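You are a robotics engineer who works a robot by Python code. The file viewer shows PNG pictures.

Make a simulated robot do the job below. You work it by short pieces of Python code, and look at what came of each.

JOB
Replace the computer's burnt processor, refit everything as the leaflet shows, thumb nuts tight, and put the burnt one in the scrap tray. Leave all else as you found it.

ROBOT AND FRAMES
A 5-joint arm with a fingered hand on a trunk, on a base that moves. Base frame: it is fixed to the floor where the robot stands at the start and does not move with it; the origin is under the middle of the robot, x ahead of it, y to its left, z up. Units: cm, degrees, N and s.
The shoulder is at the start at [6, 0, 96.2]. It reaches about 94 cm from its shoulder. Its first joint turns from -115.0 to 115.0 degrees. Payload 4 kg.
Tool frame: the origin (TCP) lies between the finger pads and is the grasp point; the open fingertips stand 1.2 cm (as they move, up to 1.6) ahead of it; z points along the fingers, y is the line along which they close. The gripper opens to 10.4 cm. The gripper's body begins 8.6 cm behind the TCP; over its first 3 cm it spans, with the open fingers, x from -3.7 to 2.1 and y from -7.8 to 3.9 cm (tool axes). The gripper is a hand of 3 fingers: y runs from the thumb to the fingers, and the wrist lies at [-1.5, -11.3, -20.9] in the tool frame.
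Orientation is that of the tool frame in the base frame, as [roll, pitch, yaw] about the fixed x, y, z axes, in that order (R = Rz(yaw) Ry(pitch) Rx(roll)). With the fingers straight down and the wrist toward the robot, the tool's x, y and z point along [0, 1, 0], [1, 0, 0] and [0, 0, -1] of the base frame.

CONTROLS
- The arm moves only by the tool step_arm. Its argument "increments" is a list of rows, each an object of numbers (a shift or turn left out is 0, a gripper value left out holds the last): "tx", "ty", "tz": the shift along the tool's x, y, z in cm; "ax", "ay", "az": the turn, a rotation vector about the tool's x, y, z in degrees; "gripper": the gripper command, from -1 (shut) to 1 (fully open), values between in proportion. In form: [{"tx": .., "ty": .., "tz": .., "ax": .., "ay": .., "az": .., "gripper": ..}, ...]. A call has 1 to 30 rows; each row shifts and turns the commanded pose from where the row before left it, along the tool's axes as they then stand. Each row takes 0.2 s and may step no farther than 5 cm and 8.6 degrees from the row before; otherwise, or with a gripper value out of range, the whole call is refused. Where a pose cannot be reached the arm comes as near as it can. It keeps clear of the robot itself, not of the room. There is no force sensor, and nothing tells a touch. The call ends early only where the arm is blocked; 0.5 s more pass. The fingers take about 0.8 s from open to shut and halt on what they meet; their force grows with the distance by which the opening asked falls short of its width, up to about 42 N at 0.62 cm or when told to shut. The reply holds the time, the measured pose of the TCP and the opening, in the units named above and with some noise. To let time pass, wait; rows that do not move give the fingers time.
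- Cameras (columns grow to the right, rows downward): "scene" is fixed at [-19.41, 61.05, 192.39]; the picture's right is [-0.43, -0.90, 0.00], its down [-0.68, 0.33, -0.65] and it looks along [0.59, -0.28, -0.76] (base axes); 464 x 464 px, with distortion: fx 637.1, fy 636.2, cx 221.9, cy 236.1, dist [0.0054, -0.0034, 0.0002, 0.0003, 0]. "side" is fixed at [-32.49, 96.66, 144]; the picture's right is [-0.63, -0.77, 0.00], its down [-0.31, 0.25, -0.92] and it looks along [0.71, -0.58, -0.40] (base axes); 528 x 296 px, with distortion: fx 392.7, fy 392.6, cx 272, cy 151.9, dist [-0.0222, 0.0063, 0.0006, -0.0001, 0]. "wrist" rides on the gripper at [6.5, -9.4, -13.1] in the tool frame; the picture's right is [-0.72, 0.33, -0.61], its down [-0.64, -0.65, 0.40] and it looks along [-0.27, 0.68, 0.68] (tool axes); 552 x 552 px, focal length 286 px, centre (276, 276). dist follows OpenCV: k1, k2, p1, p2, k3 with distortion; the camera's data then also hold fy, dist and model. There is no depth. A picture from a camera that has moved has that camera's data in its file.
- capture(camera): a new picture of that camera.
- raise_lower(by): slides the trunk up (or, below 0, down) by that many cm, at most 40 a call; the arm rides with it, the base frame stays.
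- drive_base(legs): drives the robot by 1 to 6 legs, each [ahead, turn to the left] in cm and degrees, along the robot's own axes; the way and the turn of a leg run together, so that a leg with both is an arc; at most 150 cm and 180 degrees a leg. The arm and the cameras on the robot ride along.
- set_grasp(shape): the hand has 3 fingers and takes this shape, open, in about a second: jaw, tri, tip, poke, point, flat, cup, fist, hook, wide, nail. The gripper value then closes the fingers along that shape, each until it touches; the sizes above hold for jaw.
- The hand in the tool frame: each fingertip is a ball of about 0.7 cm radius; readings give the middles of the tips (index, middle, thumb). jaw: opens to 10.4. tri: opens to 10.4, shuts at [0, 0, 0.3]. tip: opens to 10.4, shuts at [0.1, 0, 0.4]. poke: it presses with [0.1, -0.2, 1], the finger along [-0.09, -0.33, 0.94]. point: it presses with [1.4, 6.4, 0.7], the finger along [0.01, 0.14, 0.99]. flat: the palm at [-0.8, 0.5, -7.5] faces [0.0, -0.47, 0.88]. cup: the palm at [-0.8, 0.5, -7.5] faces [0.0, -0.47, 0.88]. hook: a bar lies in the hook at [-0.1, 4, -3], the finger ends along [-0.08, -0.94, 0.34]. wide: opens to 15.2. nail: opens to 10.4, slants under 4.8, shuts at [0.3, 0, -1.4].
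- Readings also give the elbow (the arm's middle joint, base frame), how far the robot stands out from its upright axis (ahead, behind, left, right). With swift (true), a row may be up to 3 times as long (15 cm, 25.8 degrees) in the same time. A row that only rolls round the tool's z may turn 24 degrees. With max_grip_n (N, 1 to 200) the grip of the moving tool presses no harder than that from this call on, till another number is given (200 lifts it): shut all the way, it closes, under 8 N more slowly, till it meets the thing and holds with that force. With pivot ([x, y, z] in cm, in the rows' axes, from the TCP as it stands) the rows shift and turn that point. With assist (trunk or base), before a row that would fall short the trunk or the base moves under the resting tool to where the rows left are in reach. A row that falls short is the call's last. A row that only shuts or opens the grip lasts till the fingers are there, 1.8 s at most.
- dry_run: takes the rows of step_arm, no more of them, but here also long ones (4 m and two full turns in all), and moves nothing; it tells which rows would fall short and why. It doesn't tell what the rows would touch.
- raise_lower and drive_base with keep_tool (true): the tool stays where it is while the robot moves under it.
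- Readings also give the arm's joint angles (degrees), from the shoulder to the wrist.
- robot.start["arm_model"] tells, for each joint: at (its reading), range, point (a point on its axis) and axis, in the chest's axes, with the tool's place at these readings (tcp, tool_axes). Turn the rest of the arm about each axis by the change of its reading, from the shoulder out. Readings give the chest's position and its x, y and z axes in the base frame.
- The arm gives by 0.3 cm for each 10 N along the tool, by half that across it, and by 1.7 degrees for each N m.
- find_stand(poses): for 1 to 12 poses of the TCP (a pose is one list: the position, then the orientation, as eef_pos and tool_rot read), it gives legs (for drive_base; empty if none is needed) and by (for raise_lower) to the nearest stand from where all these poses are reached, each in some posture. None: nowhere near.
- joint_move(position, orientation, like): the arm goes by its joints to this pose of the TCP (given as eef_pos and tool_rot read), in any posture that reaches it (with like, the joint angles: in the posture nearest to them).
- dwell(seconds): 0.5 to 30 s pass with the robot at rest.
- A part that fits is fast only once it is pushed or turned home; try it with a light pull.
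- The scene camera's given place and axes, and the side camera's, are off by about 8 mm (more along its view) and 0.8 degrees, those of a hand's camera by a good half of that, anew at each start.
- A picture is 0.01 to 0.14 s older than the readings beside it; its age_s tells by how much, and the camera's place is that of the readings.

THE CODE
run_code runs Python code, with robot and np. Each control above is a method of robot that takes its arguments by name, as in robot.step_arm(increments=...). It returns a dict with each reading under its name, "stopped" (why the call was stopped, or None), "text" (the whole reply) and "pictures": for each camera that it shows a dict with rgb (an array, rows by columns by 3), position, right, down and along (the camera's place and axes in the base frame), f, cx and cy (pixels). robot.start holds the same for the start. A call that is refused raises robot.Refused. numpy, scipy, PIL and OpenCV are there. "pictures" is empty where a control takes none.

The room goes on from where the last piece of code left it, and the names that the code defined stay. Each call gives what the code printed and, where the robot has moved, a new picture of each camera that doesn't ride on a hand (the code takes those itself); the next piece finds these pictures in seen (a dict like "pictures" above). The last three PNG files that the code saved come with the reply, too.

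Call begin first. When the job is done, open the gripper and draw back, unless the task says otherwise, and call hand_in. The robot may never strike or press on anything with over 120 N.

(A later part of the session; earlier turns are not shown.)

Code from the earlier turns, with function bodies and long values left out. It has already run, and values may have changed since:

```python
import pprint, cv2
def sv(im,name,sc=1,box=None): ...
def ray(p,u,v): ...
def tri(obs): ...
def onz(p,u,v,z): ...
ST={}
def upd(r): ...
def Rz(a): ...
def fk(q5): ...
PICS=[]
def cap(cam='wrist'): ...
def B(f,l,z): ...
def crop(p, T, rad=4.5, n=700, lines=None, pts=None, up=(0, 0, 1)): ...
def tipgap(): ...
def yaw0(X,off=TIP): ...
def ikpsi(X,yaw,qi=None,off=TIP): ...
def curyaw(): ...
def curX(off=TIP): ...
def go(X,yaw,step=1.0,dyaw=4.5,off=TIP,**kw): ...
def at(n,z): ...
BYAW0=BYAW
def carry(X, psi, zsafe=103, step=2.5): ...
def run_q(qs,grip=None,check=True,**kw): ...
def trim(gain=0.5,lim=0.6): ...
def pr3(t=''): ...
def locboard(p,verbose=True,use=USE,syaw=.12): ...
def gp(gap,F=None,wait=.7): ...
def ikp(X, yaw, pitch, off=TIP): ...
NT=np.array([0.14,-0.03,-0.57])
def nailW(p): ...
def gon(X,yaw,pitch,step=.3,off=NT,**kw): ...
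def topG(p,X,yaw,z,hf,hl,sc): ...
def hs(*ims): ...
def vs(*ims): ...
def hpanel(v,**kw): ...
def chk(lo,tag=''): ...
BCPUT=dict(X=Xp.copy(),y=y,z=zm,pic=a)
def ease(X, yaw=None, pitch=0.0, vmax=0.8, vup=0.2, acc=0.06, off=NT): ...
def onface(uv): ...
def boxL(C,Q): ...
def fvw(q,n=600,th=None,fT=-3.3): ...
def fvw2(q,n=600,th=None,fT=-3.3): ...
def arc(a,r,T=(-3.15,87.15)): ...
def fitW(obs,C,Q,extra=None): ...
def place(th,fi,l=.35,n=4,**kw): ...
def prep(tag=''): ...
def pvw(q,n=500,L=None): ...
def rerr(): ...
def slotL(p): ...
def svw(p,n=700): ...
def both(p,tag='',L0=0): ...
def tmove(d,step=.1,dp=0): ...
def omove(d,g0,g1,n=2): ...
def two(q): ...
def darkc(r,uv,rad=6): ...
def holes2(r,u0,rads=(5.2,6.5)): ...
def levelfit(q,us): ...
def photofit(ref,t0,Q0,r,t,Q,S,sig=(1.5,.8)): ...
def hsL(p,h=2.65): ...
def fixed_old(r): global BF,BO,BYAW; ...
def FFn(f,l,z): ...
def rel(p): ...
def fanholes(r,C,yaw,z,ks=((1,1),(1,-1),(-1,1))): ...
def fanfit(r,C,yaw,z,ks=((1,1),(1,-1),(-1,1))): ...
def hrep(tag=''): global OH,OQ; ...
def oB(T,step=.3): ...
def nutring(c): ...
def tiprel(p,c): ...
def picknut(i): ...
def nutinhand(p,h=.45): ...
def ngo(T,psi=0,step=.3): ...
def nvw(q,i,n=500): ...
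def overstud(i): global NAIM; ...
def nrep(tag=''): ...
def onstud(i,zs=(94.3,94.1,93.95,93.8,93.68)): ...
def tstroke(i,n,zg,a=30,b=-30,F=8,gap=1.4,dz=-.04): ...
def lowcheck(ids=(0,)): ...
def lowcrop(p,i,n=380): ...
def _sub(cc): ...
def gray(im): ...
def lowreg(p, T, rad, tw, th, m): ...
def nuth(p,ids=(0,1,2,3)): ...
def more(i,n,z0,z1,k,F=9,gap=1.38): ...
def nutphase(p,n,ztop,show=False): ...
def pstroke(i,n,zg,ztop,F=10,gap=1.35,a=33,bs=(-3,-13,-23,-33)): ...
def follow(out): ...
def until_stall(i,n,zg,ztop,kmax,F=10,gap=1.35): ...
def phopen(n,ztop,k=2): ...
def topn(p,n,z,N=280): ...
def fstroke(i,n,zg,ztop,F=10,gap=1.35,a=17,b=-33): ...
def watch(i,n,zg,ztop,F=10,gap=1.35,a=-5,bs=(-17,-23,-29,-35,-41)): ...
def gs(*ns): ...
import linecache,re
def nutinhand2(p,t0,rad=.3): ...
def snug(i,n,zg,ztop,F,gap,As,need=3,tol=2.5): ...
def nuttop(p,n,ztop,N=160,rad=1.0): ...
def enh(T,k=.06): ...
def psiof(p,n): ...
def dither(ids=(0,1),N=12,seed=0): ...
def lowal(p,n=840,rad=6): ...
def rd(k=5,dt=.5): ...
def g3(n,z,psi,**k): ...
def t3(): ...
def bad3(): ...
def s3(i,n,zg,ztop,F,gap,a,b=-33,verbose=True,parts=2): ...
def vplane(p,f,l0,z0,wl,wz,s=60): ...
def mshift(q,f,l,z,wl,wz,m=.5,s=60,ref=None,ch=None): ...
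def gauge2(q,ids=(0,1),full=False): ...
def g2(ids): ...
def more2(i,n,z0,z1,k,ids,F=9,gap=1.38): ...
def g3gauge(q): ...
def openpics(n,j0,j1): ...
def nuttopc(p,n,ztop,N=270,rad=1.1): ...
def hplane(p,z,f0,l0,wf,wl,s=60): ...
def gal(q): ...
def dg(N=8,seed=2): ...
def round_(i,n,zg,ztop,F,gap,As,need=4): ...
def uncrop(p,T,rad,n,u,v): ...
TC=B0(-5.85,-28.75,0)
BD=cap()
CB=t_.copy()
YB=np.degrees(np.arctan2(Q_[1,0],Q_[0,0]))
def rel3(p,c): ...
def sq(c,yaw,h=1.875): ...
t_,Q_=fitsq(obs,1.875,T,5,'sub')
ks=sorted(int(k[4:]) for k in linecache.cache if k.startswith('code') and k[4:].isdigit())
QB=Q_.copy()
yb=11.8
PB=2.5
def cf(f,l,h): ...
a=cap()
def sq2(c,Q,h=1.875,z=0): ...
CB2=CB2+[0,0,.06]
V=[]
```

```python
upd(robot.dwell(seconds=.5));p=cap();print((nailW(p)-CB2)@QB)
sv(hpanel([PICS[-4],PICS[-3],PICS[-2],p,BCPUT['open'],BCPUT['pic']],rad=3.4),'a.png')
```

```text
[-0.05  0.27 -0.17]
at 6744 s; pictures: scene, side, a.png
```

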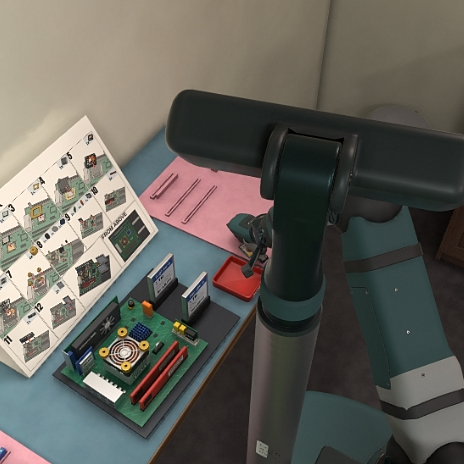

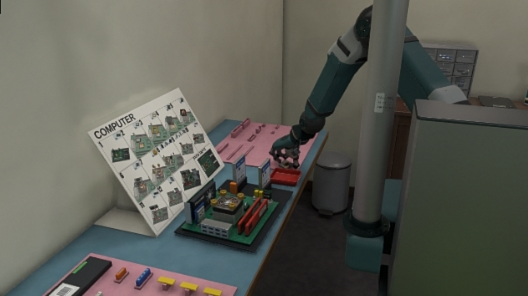

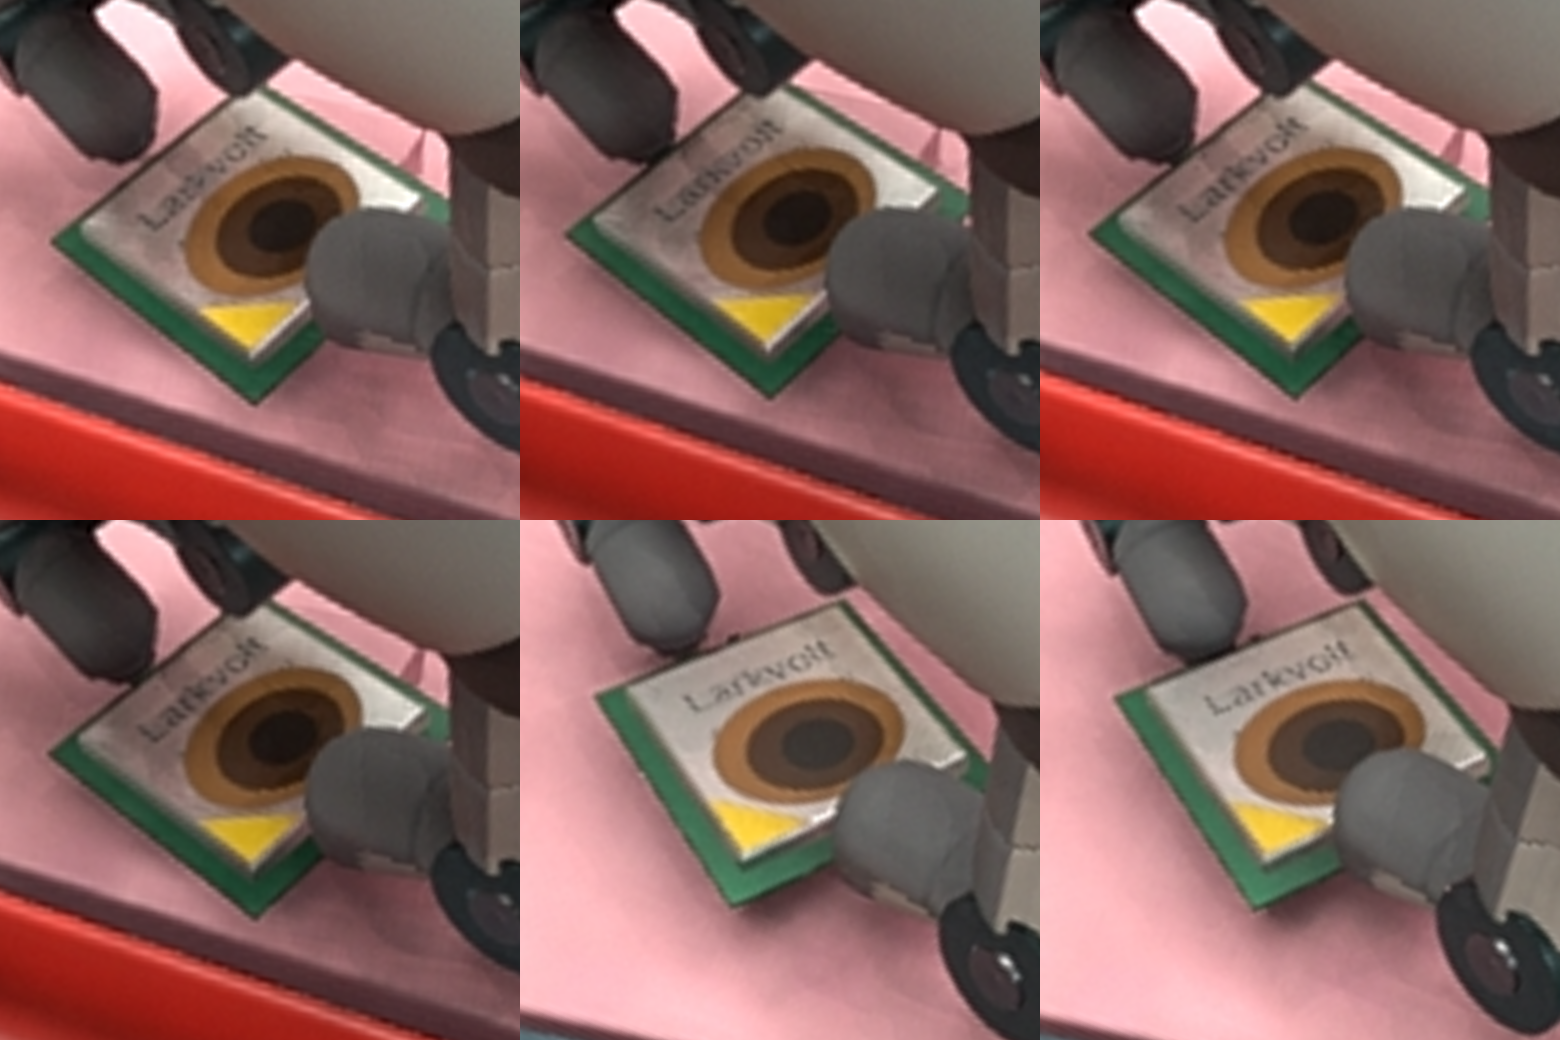

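```python
gp(1.6,10,.5);pr3('shut');b=cap();print(ST['finger_gap'],tipgap())
def rw(r): return cv2.resize(r['rgb'][255:415,195:355],(480,480),interpolation=cv2.INTER_CUBIC)
sv(vs(hs(rw(p),rw(b)),hs(rw(BCPUT['open']),rw(BCPUT['pic']))),'a.png')
```

```text
shut 2.66 2.71 [[0.21, 2.03, -1.34], [-0.83, -0.15, -5.9], [0.28, -2.08, -1.53]] 6745.6
2.66 2.71
at 6746 s; pictures: scene, side, a.png
```

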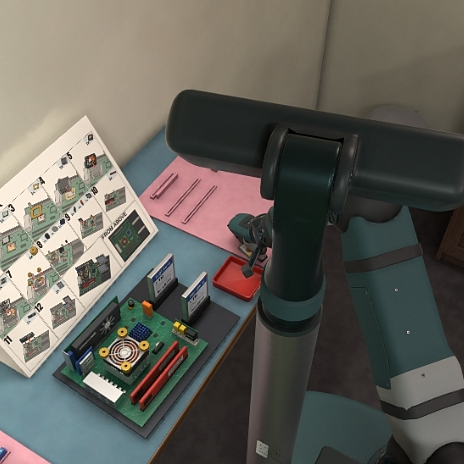

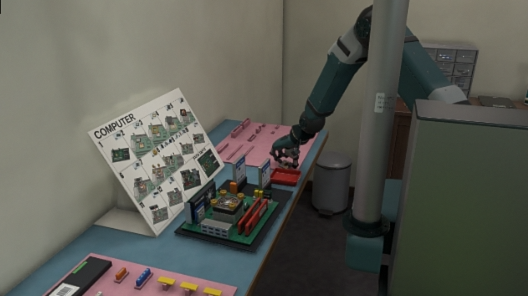

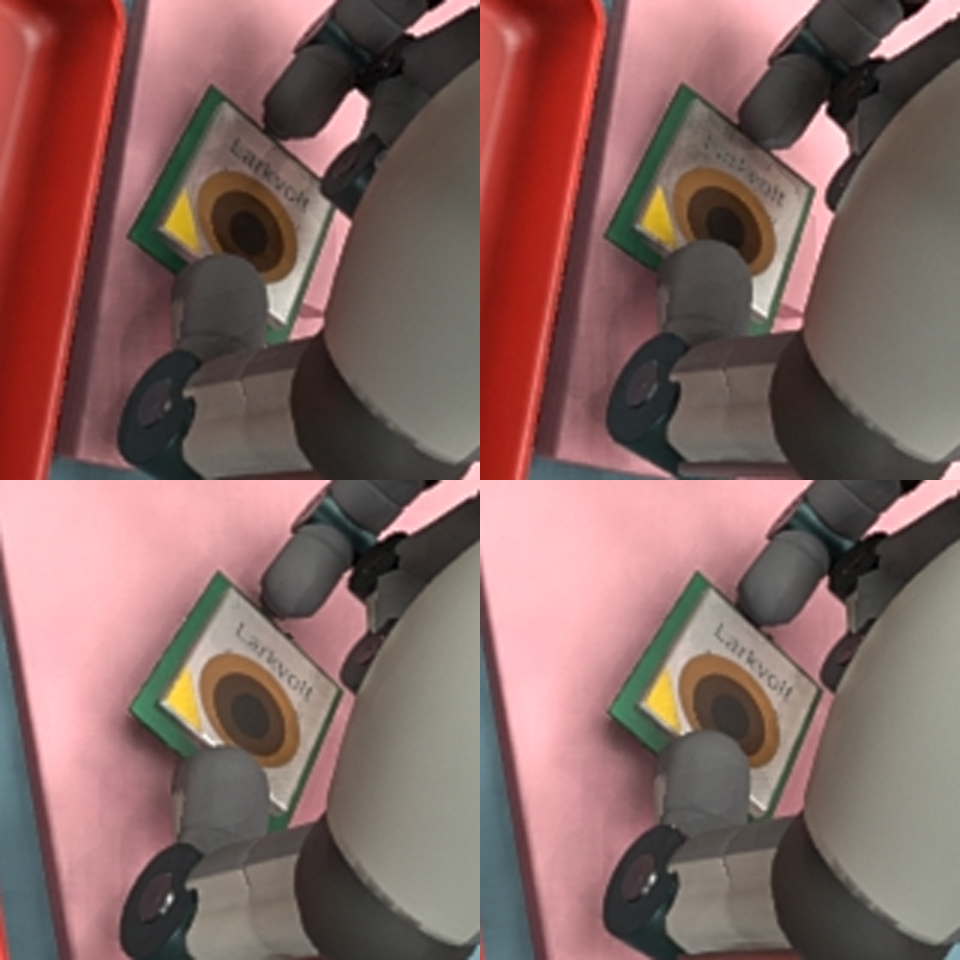

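```python
X0=curX(NT);ease(X0+[0,0,.7],yb,PB,vup=.08,acc=.03);upd(robot.dwell(seconds=1));c=cap();print(ST['finger_gap'],tipgap(),curX(NT))
sv(hs(rw(b),rw(c)),'a.png')
```

```text
2.59 2.64 [56.57 17.13 87.04]
at 6749 s; pictures: scene, side, a.png
```

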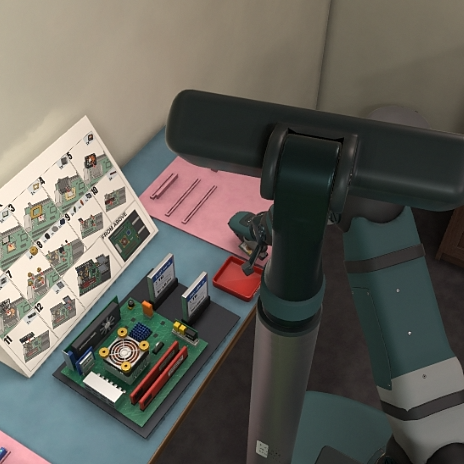

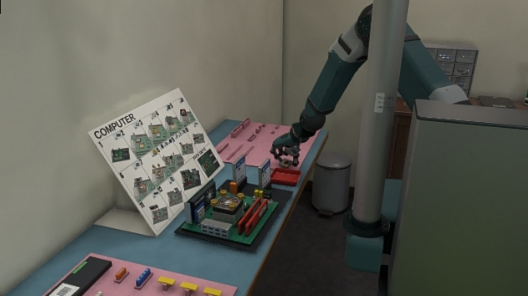

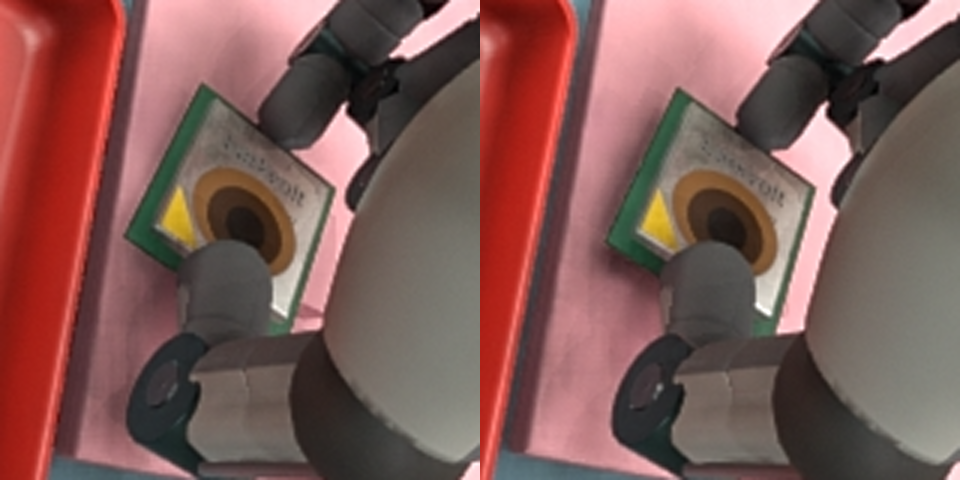

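```python
def onx(r,u,v,x):
    o,d=ray(r,u,v);P,R=r['tool'];o=R.T@(o-P);d=R.T@d;return o+d*(x-o[0])/d[0]-NT
for x in (.9,1.1,1.3):
    print(x,'thumb joint',onx(c,195+(640-480)/3,255+390/3,x),'outer',onx(c,195+(622-480)/3,255+445/3,x),'low',onx(c,195+(613-480)/3,255+400/3,x))
sv(cv2.resize(c['rgb'][200:480,170:450],None,fx=3.5,fy=3.5,interpolation=cv2.INTER_CUBIC),'a.png')
TCEN=np.mean([onz(BD,uv[0]*552/600,uv[1]*552/600,86.7) for uv in((88,336),(209,336),(220,462),(82,492))],0);print(TCEN,yaw0(at(TCEN,86),NT))
print('rim',tri([(BD,209*.92,337*.92),(PICS[[i for i,r in enumerate(PICS) if r is BD][0]-1],183*.92,188*.92)]))
```

```text
0.9 thumb joint [ 0.76 -4.52 -1.68] outer [ 0.76 -5.34 -1.84] low [ 0.76 -4.58 -1.  ]
1.1 thumb joint [ 0.96 -4.7  -2.09] outer [ 0.96 -5.49 -2.24] low [ 0.96 -4.75 -1.43]
1.3 thumb joint [ 1.16 -4.88 -2.49] outer [ 1.16 -5.64 -2.64] low [ 1.16 -4.93 -1.86]
[50.28 22.73 86.7 ] -2.7913458402779248
rim (array([56.19, 21.78, 86.51]), [0.1038330354133824, 0.10383303541339567])
at 6749 s; pictures: a.png
```

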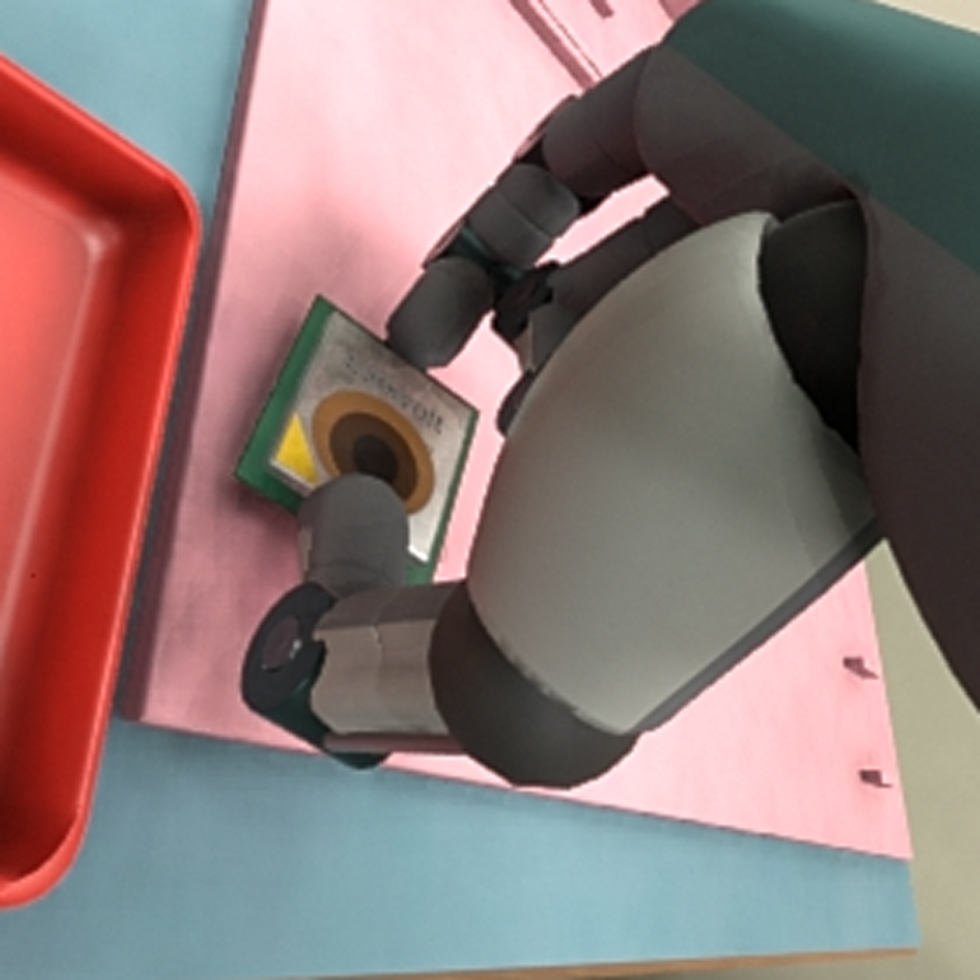

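```python
psi=curyaw()-yaw0(curX(NT),NT)
ease(at(curX(NT),87.9),curyaw(),PB,vup=.1,acc=.03);chk(2.3,'up')
XT=TCEN+Rz(32.7)@[.85,-.35,0];XT[2]=87.9
ease(XT,yaw0(XT,NT)+psi,PB,vmax=.35,acc=.02);upd(robot.dwell(seconds=.5));c=cap();chk(2.3,'over')
sv(cv2.resize(c['rgb'][170:500,110:440],None,fx=2.6,fy=2.6,interpolation=cv2.INTER_CUBIC),'a.png')
```

```text
up 2.59 2.88 [ -2.95 -36.94  87.9 ]
over 2.59 2.88 [ -4.77 -29.27  87.9 ]
at 6758 s; pictures: scene, side, a.png
```

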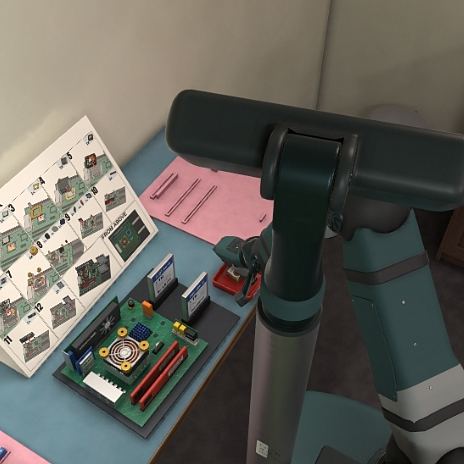

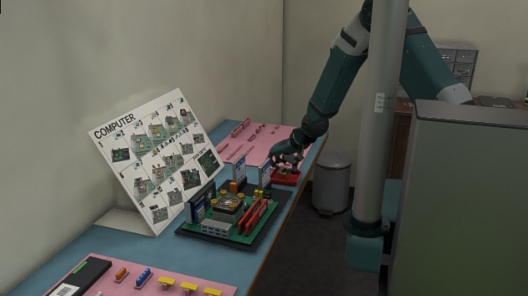

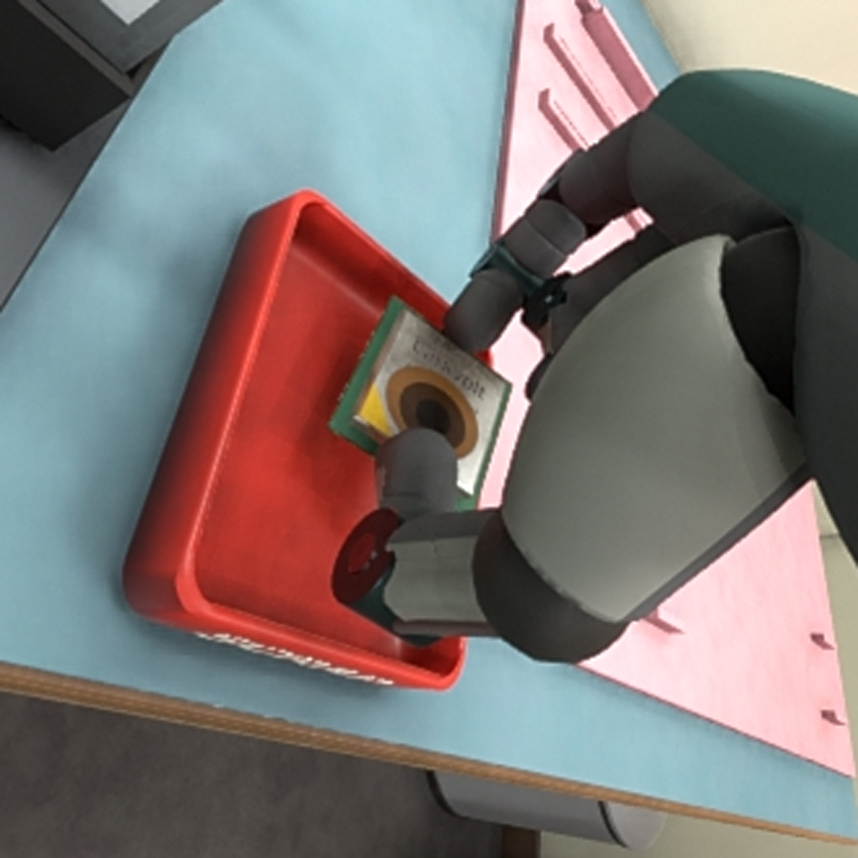

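```python
X0=curX(NT);y0_=curyaw();X1=at(XT,86.9);y1_=yaw0(X1,NT)-2
qs=[];N=26
for k in range(1,N+1):
    s=.5-.5*np.cos(np.pi*k/N);qs.append(ikp(X0+(X1-X0)*s**2,y0_+(y1_-y0_)*s,PB+(-2-PB)*s,NT))
run_q(qs);upd(robot.dwell(seconds=.5));c=cap();print(ST['finger_gap'],tipgap(),nailW(c)-X1)
sv(cv2.resize(c['rgb'][170:500,110:440],None,fx=2.6,fy=2.6,interpolation=cv2.INTER_CUBIC),'a.png')
```

```text
2.58 2.88 [-0.13  0.07  0.04]
at 6764 s; pictures: scene, side, a.png
```

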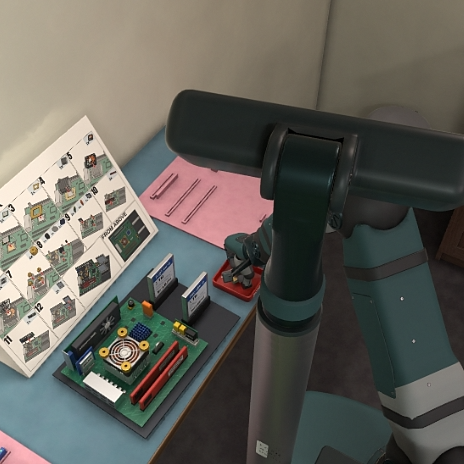

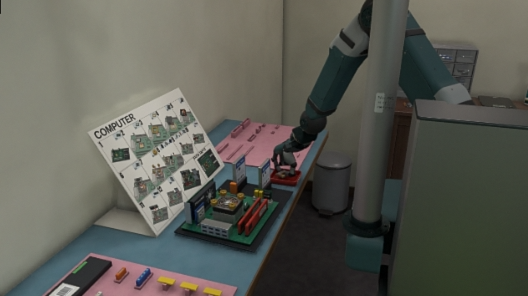

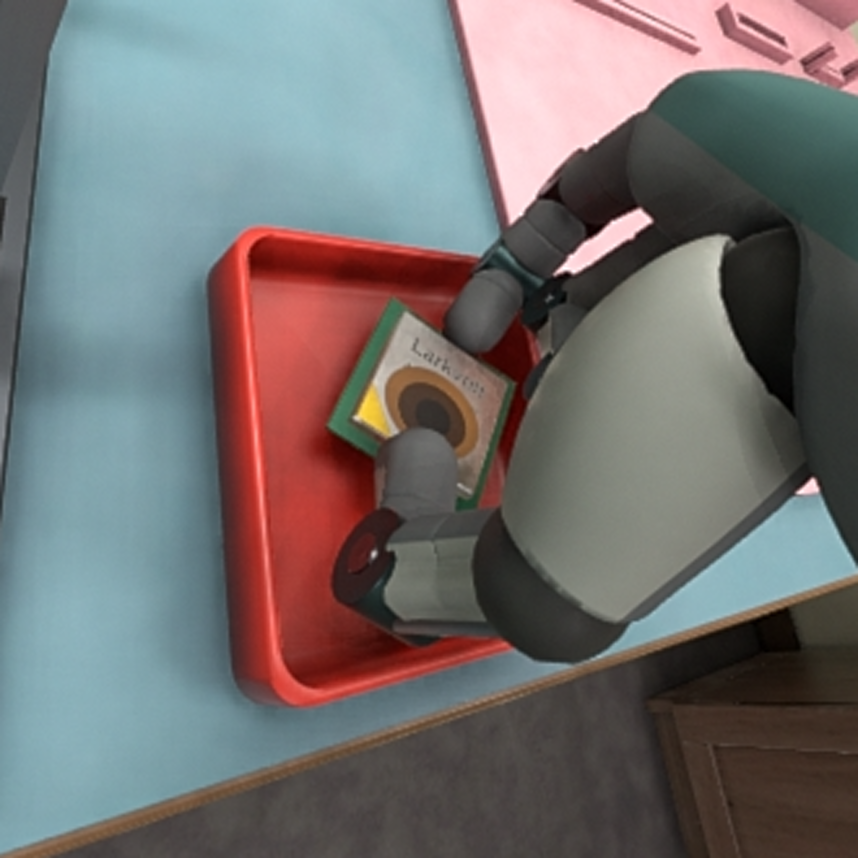

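```python
V=[];trim(.4)
for z in (86.5,86.2,86.0,85.85,85.72,85.6,85.5,85.4):
    gon(at(XT,z),y1_,-2,step=.15);upd(robot.dwell(seconds=.5));p=cap();e=nailW(p)-at(XT,z);print(z,e,ST['finger_gap']);V.append(cv2.resize(p['rgb'][230:470,170:410],(480,480),interpolation=cv2.INTER_CUBIC))
    if (z<86.1 and e[2]>.16) or ST['finger_gap']<2.2: break
sv(hs(*V[-3:]),'a.png')
```

```text
86.5 [-0.08 -0.06 -0.02] 2.58
86.2 [-0.08 -0.03  0.08] 2.58
86.0 [-0.22  0.03 -0.01] 2.58
85.85 [-0.16  0.    0.14] 2.58
85.72 [-0.13  0.04  0.14] 2.58
85.6 [-0.14  0.01  0.07] 2.58
85.5 [-0.14  0.04  0.09] 2.58
85.4 [-0.15  0.04  0.14] 2.53
at 6772 s; pictures: scene, side, a.png
```

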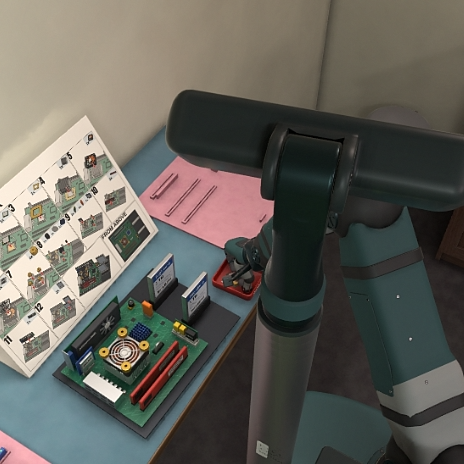

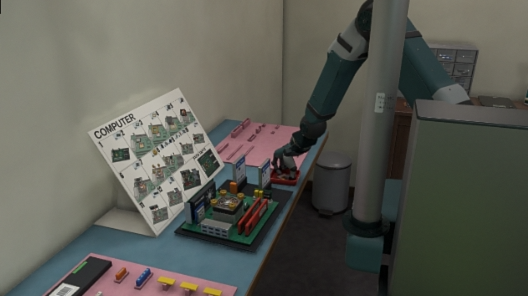

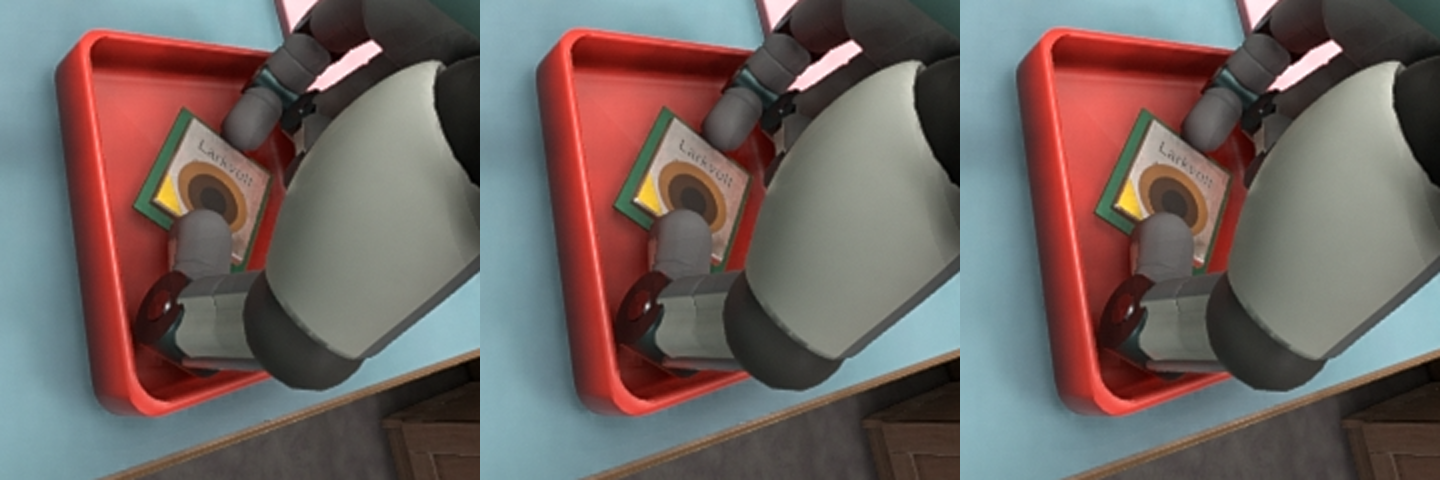

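```python
gp(3.35,10,.8);a=cap();gon(at(XT,86.3),y1_,-2,step=.2);b=cap();gon(at(XT,89),y1_,0,step=.6)
X4=at(CB,96)+Rz(-10)@[-5,2.5,0];go(at(curX(),96),curyaw(),step=1.2);go(X4,yaw0(X4),step=1.2);upd(robot.dwell(seconds=.5));c=cap()
sv(vs(hs(*[cv2.resize(r['rgb'][230:470,170:410],(630,630),interpolation=cv2.INTER_CUBIC) for r in(a,b)]),hs(topG(BD,TC,BYAW0,86.7,7,7,45),topG(c,TC,BYAW0,86.7,7,7,45))),'a.png')
```

```text
at 6781 s; pictures: scene, side, a.png
```

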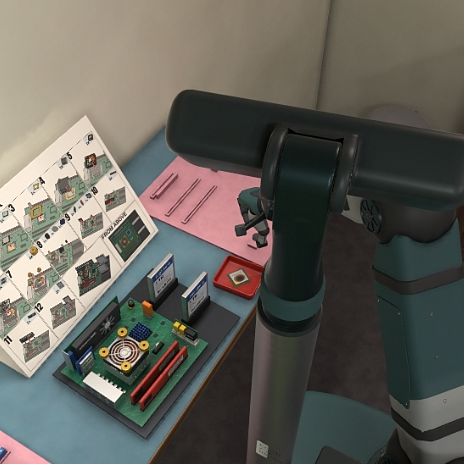

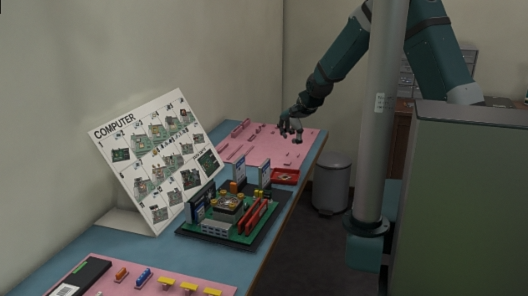

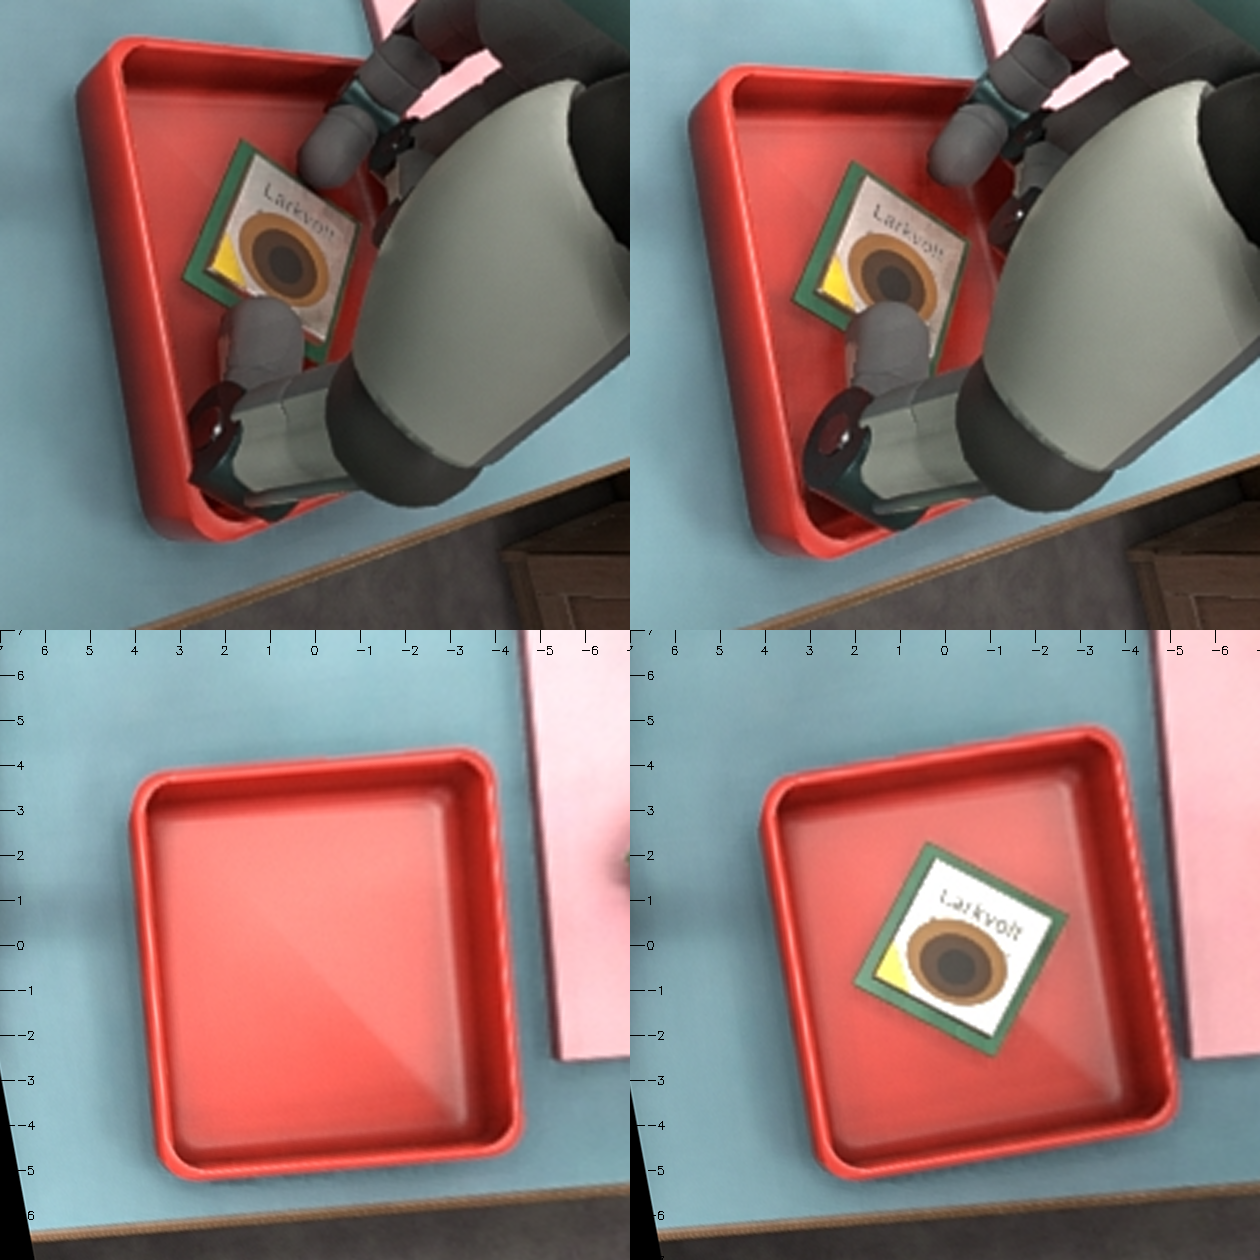

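```python
lab=[r for r in PICS[-25:] if abs(nailW(r)[2]-87.9)<.3 and np.linalg.norm(nailW(r)[:2]-XT[:2])<.6]
lab=crop(lab[0],TCEN+Rz(32.7)@[-4.5,0,-.8],4,560) if lab else np.zeros((560,560,3),np.uint8)
carry(B(-3,-9,103),0,zsafe=103);upd(robot.dwell(seconds=.5));f1=cap()
go(B(-7,-6,101),yaw0(B(-7,-6,101))+35,step=1.5);upd(robot.dwell(seconds=.5));f2=cap()
print(locboard(f1,False))
sv(vs(hs(cv2.resize(f1['rgb'],(800,800)),crop(f2,B(-2,-2,89),15,800)),hs(cv2.resize(PICS[14]['rgb'],(800,800)),crop(PICS[13],B(-2,-2,89),15,800))),'a.png');sv(lab,'b.png')
```

```text
(array([0.03, 0.05, 0.07, 0.04]), 11)
at 6787 s; pictures: scene, side, a.png, b.png
```

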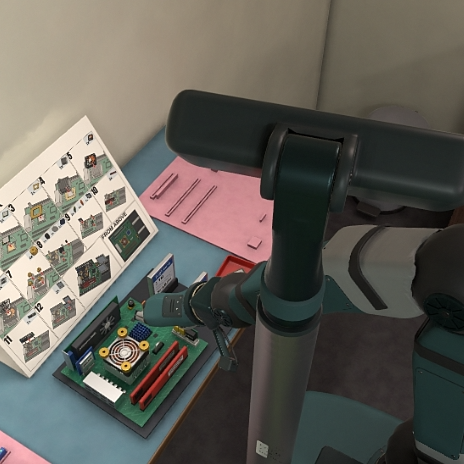

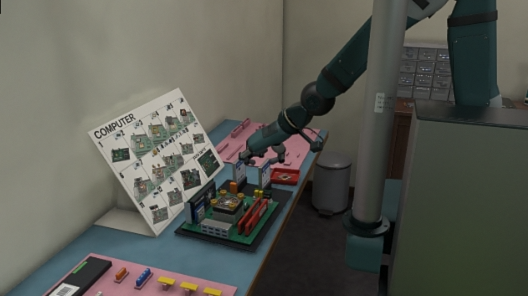

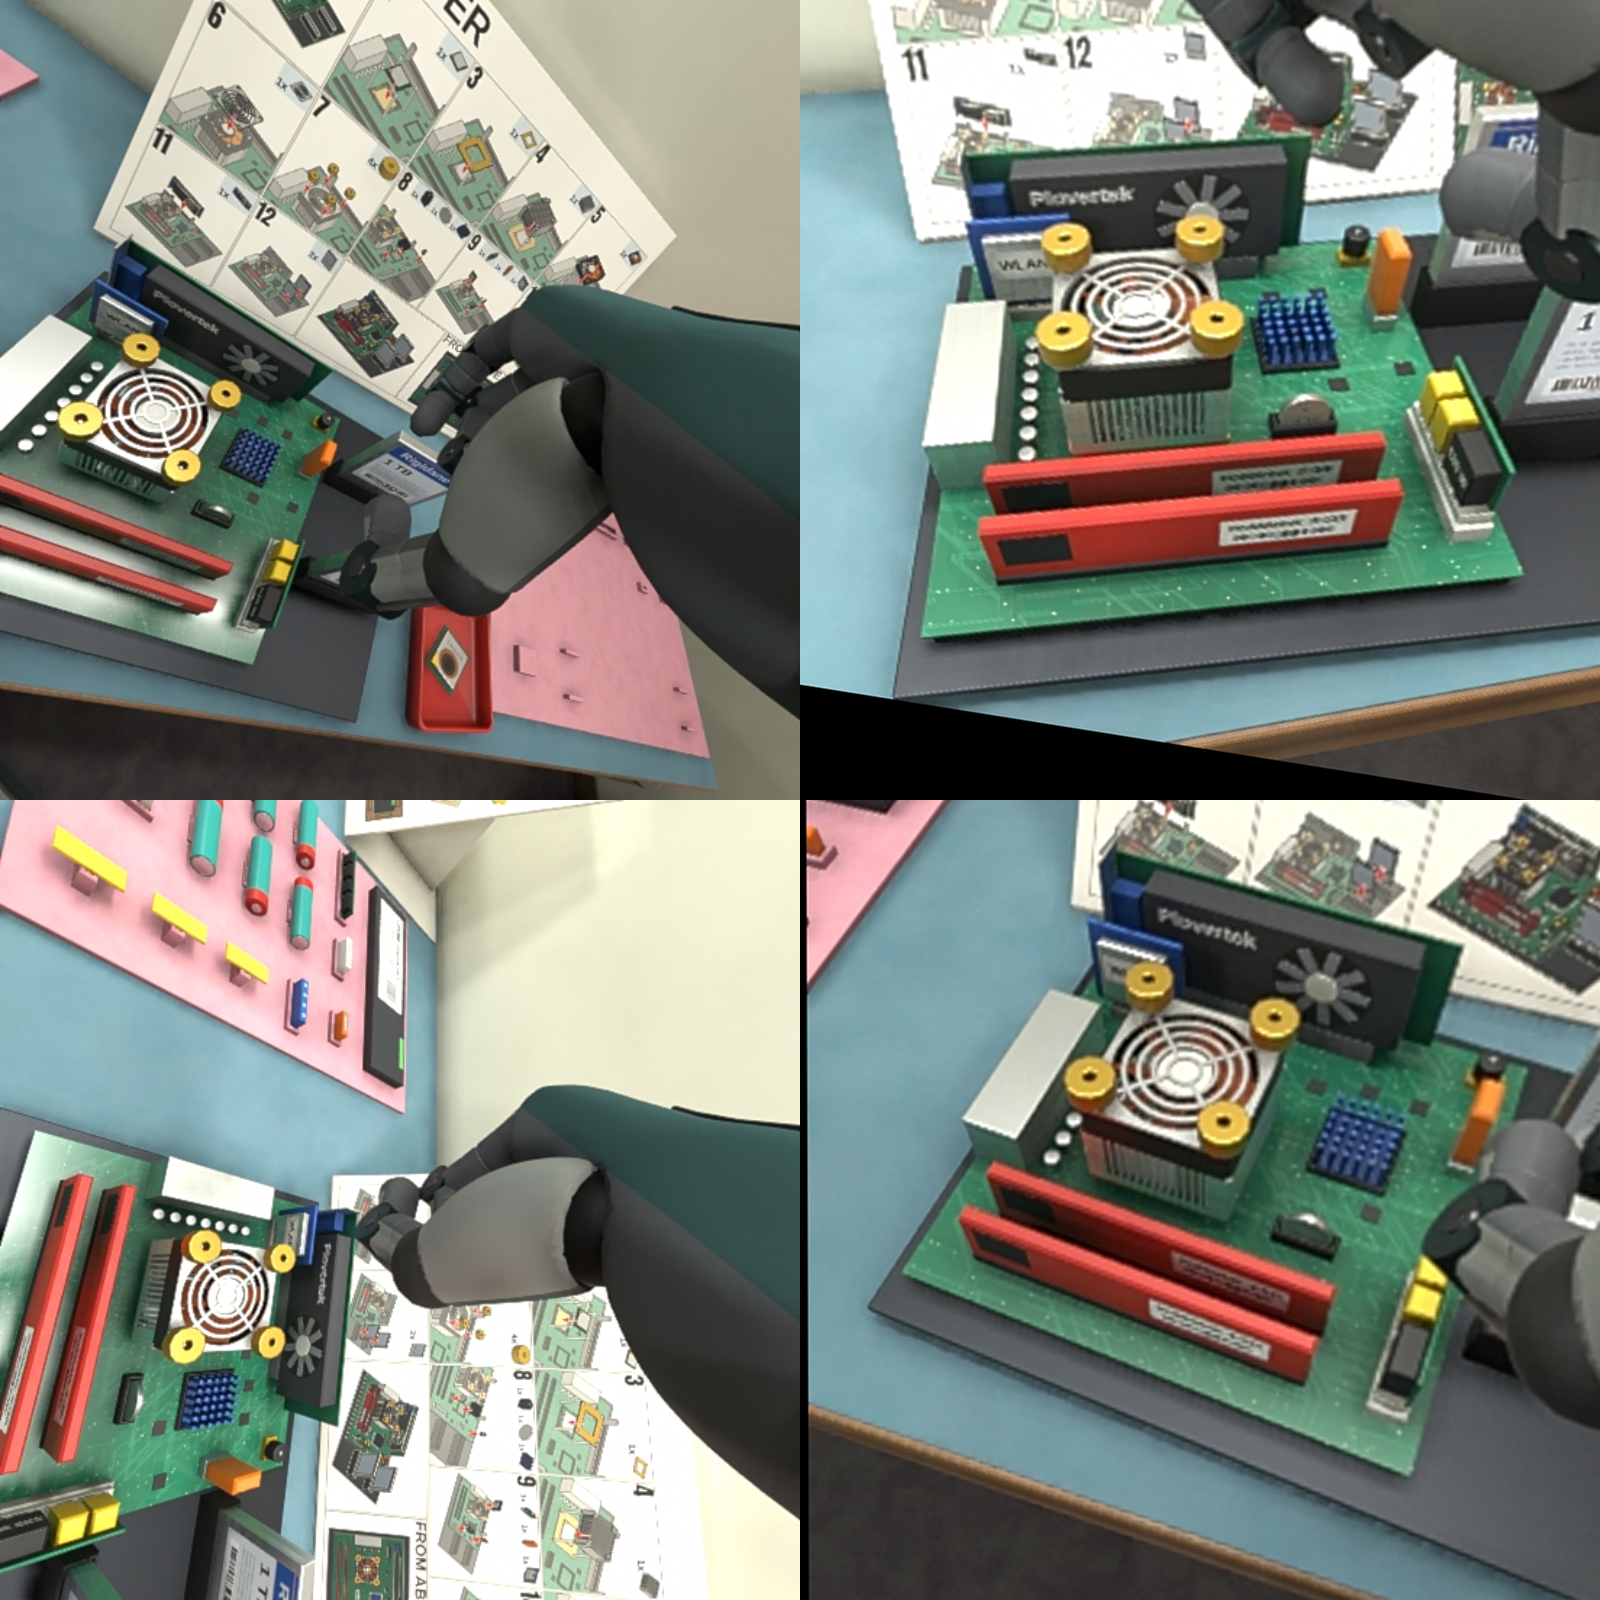

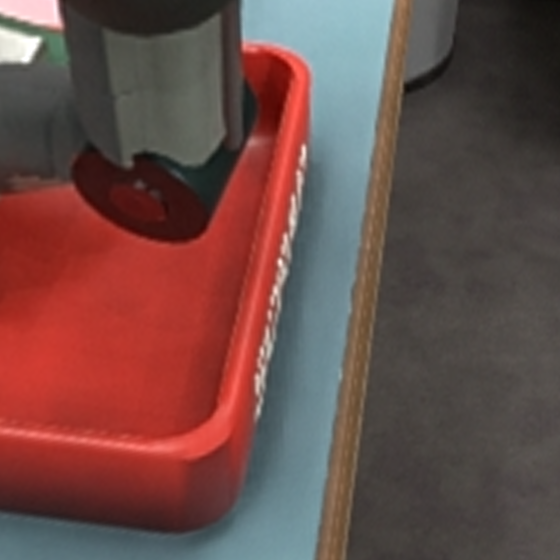

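```python
Xr=B(-8,-8,108);go(B(-7,-6,104),yaw0(B(-7,-6,104)),step=1.5);go(Xr,yaw0(Xr),step=1.5)
upd(robot.set_grasp(shape='jaw'));upd(robot.step_arm(increments=[{'gripper':1},{},{}],max_grip_n=200))
r=robot.raise_lower(by=12);upd(r);print(r['stopped'],ST['eef_pos'],ST['finger_gap'])
upd(robot.dwell(seconds=3))
s1=robot.capture(camera='scene')['pictures']['scene']['rgb'];s2=robot.capture(camera='side')['pictures']['side']['rgb'];w=robot.capture(camera='wrist')['pictures']['wrist']['rgb']
s0=robot.start['pictures']
sv(hs(crop(PICS[13],TCEN+Rz(32.7)@[-4.5,0,-.8],5,500),crop(PICS[17],TCEN+Rz(32.7)@[-4.5,0,-.8],5,500),cv2.resize(w,(500,500))),'b.png')
sv(vs(hs(*[cv2.resize(x,(792,792)) for x in(s0['scene']['rgb'],s1)]),hs(*[cv2.resize(x,(792,444)) for x in(s0['side']['rgb'],s2)])),'a.png')
```

```text
None [37.71, 39.76, 120.24] 10.24
at 6798 s; pictures: scene, side, b.png, a.png
```

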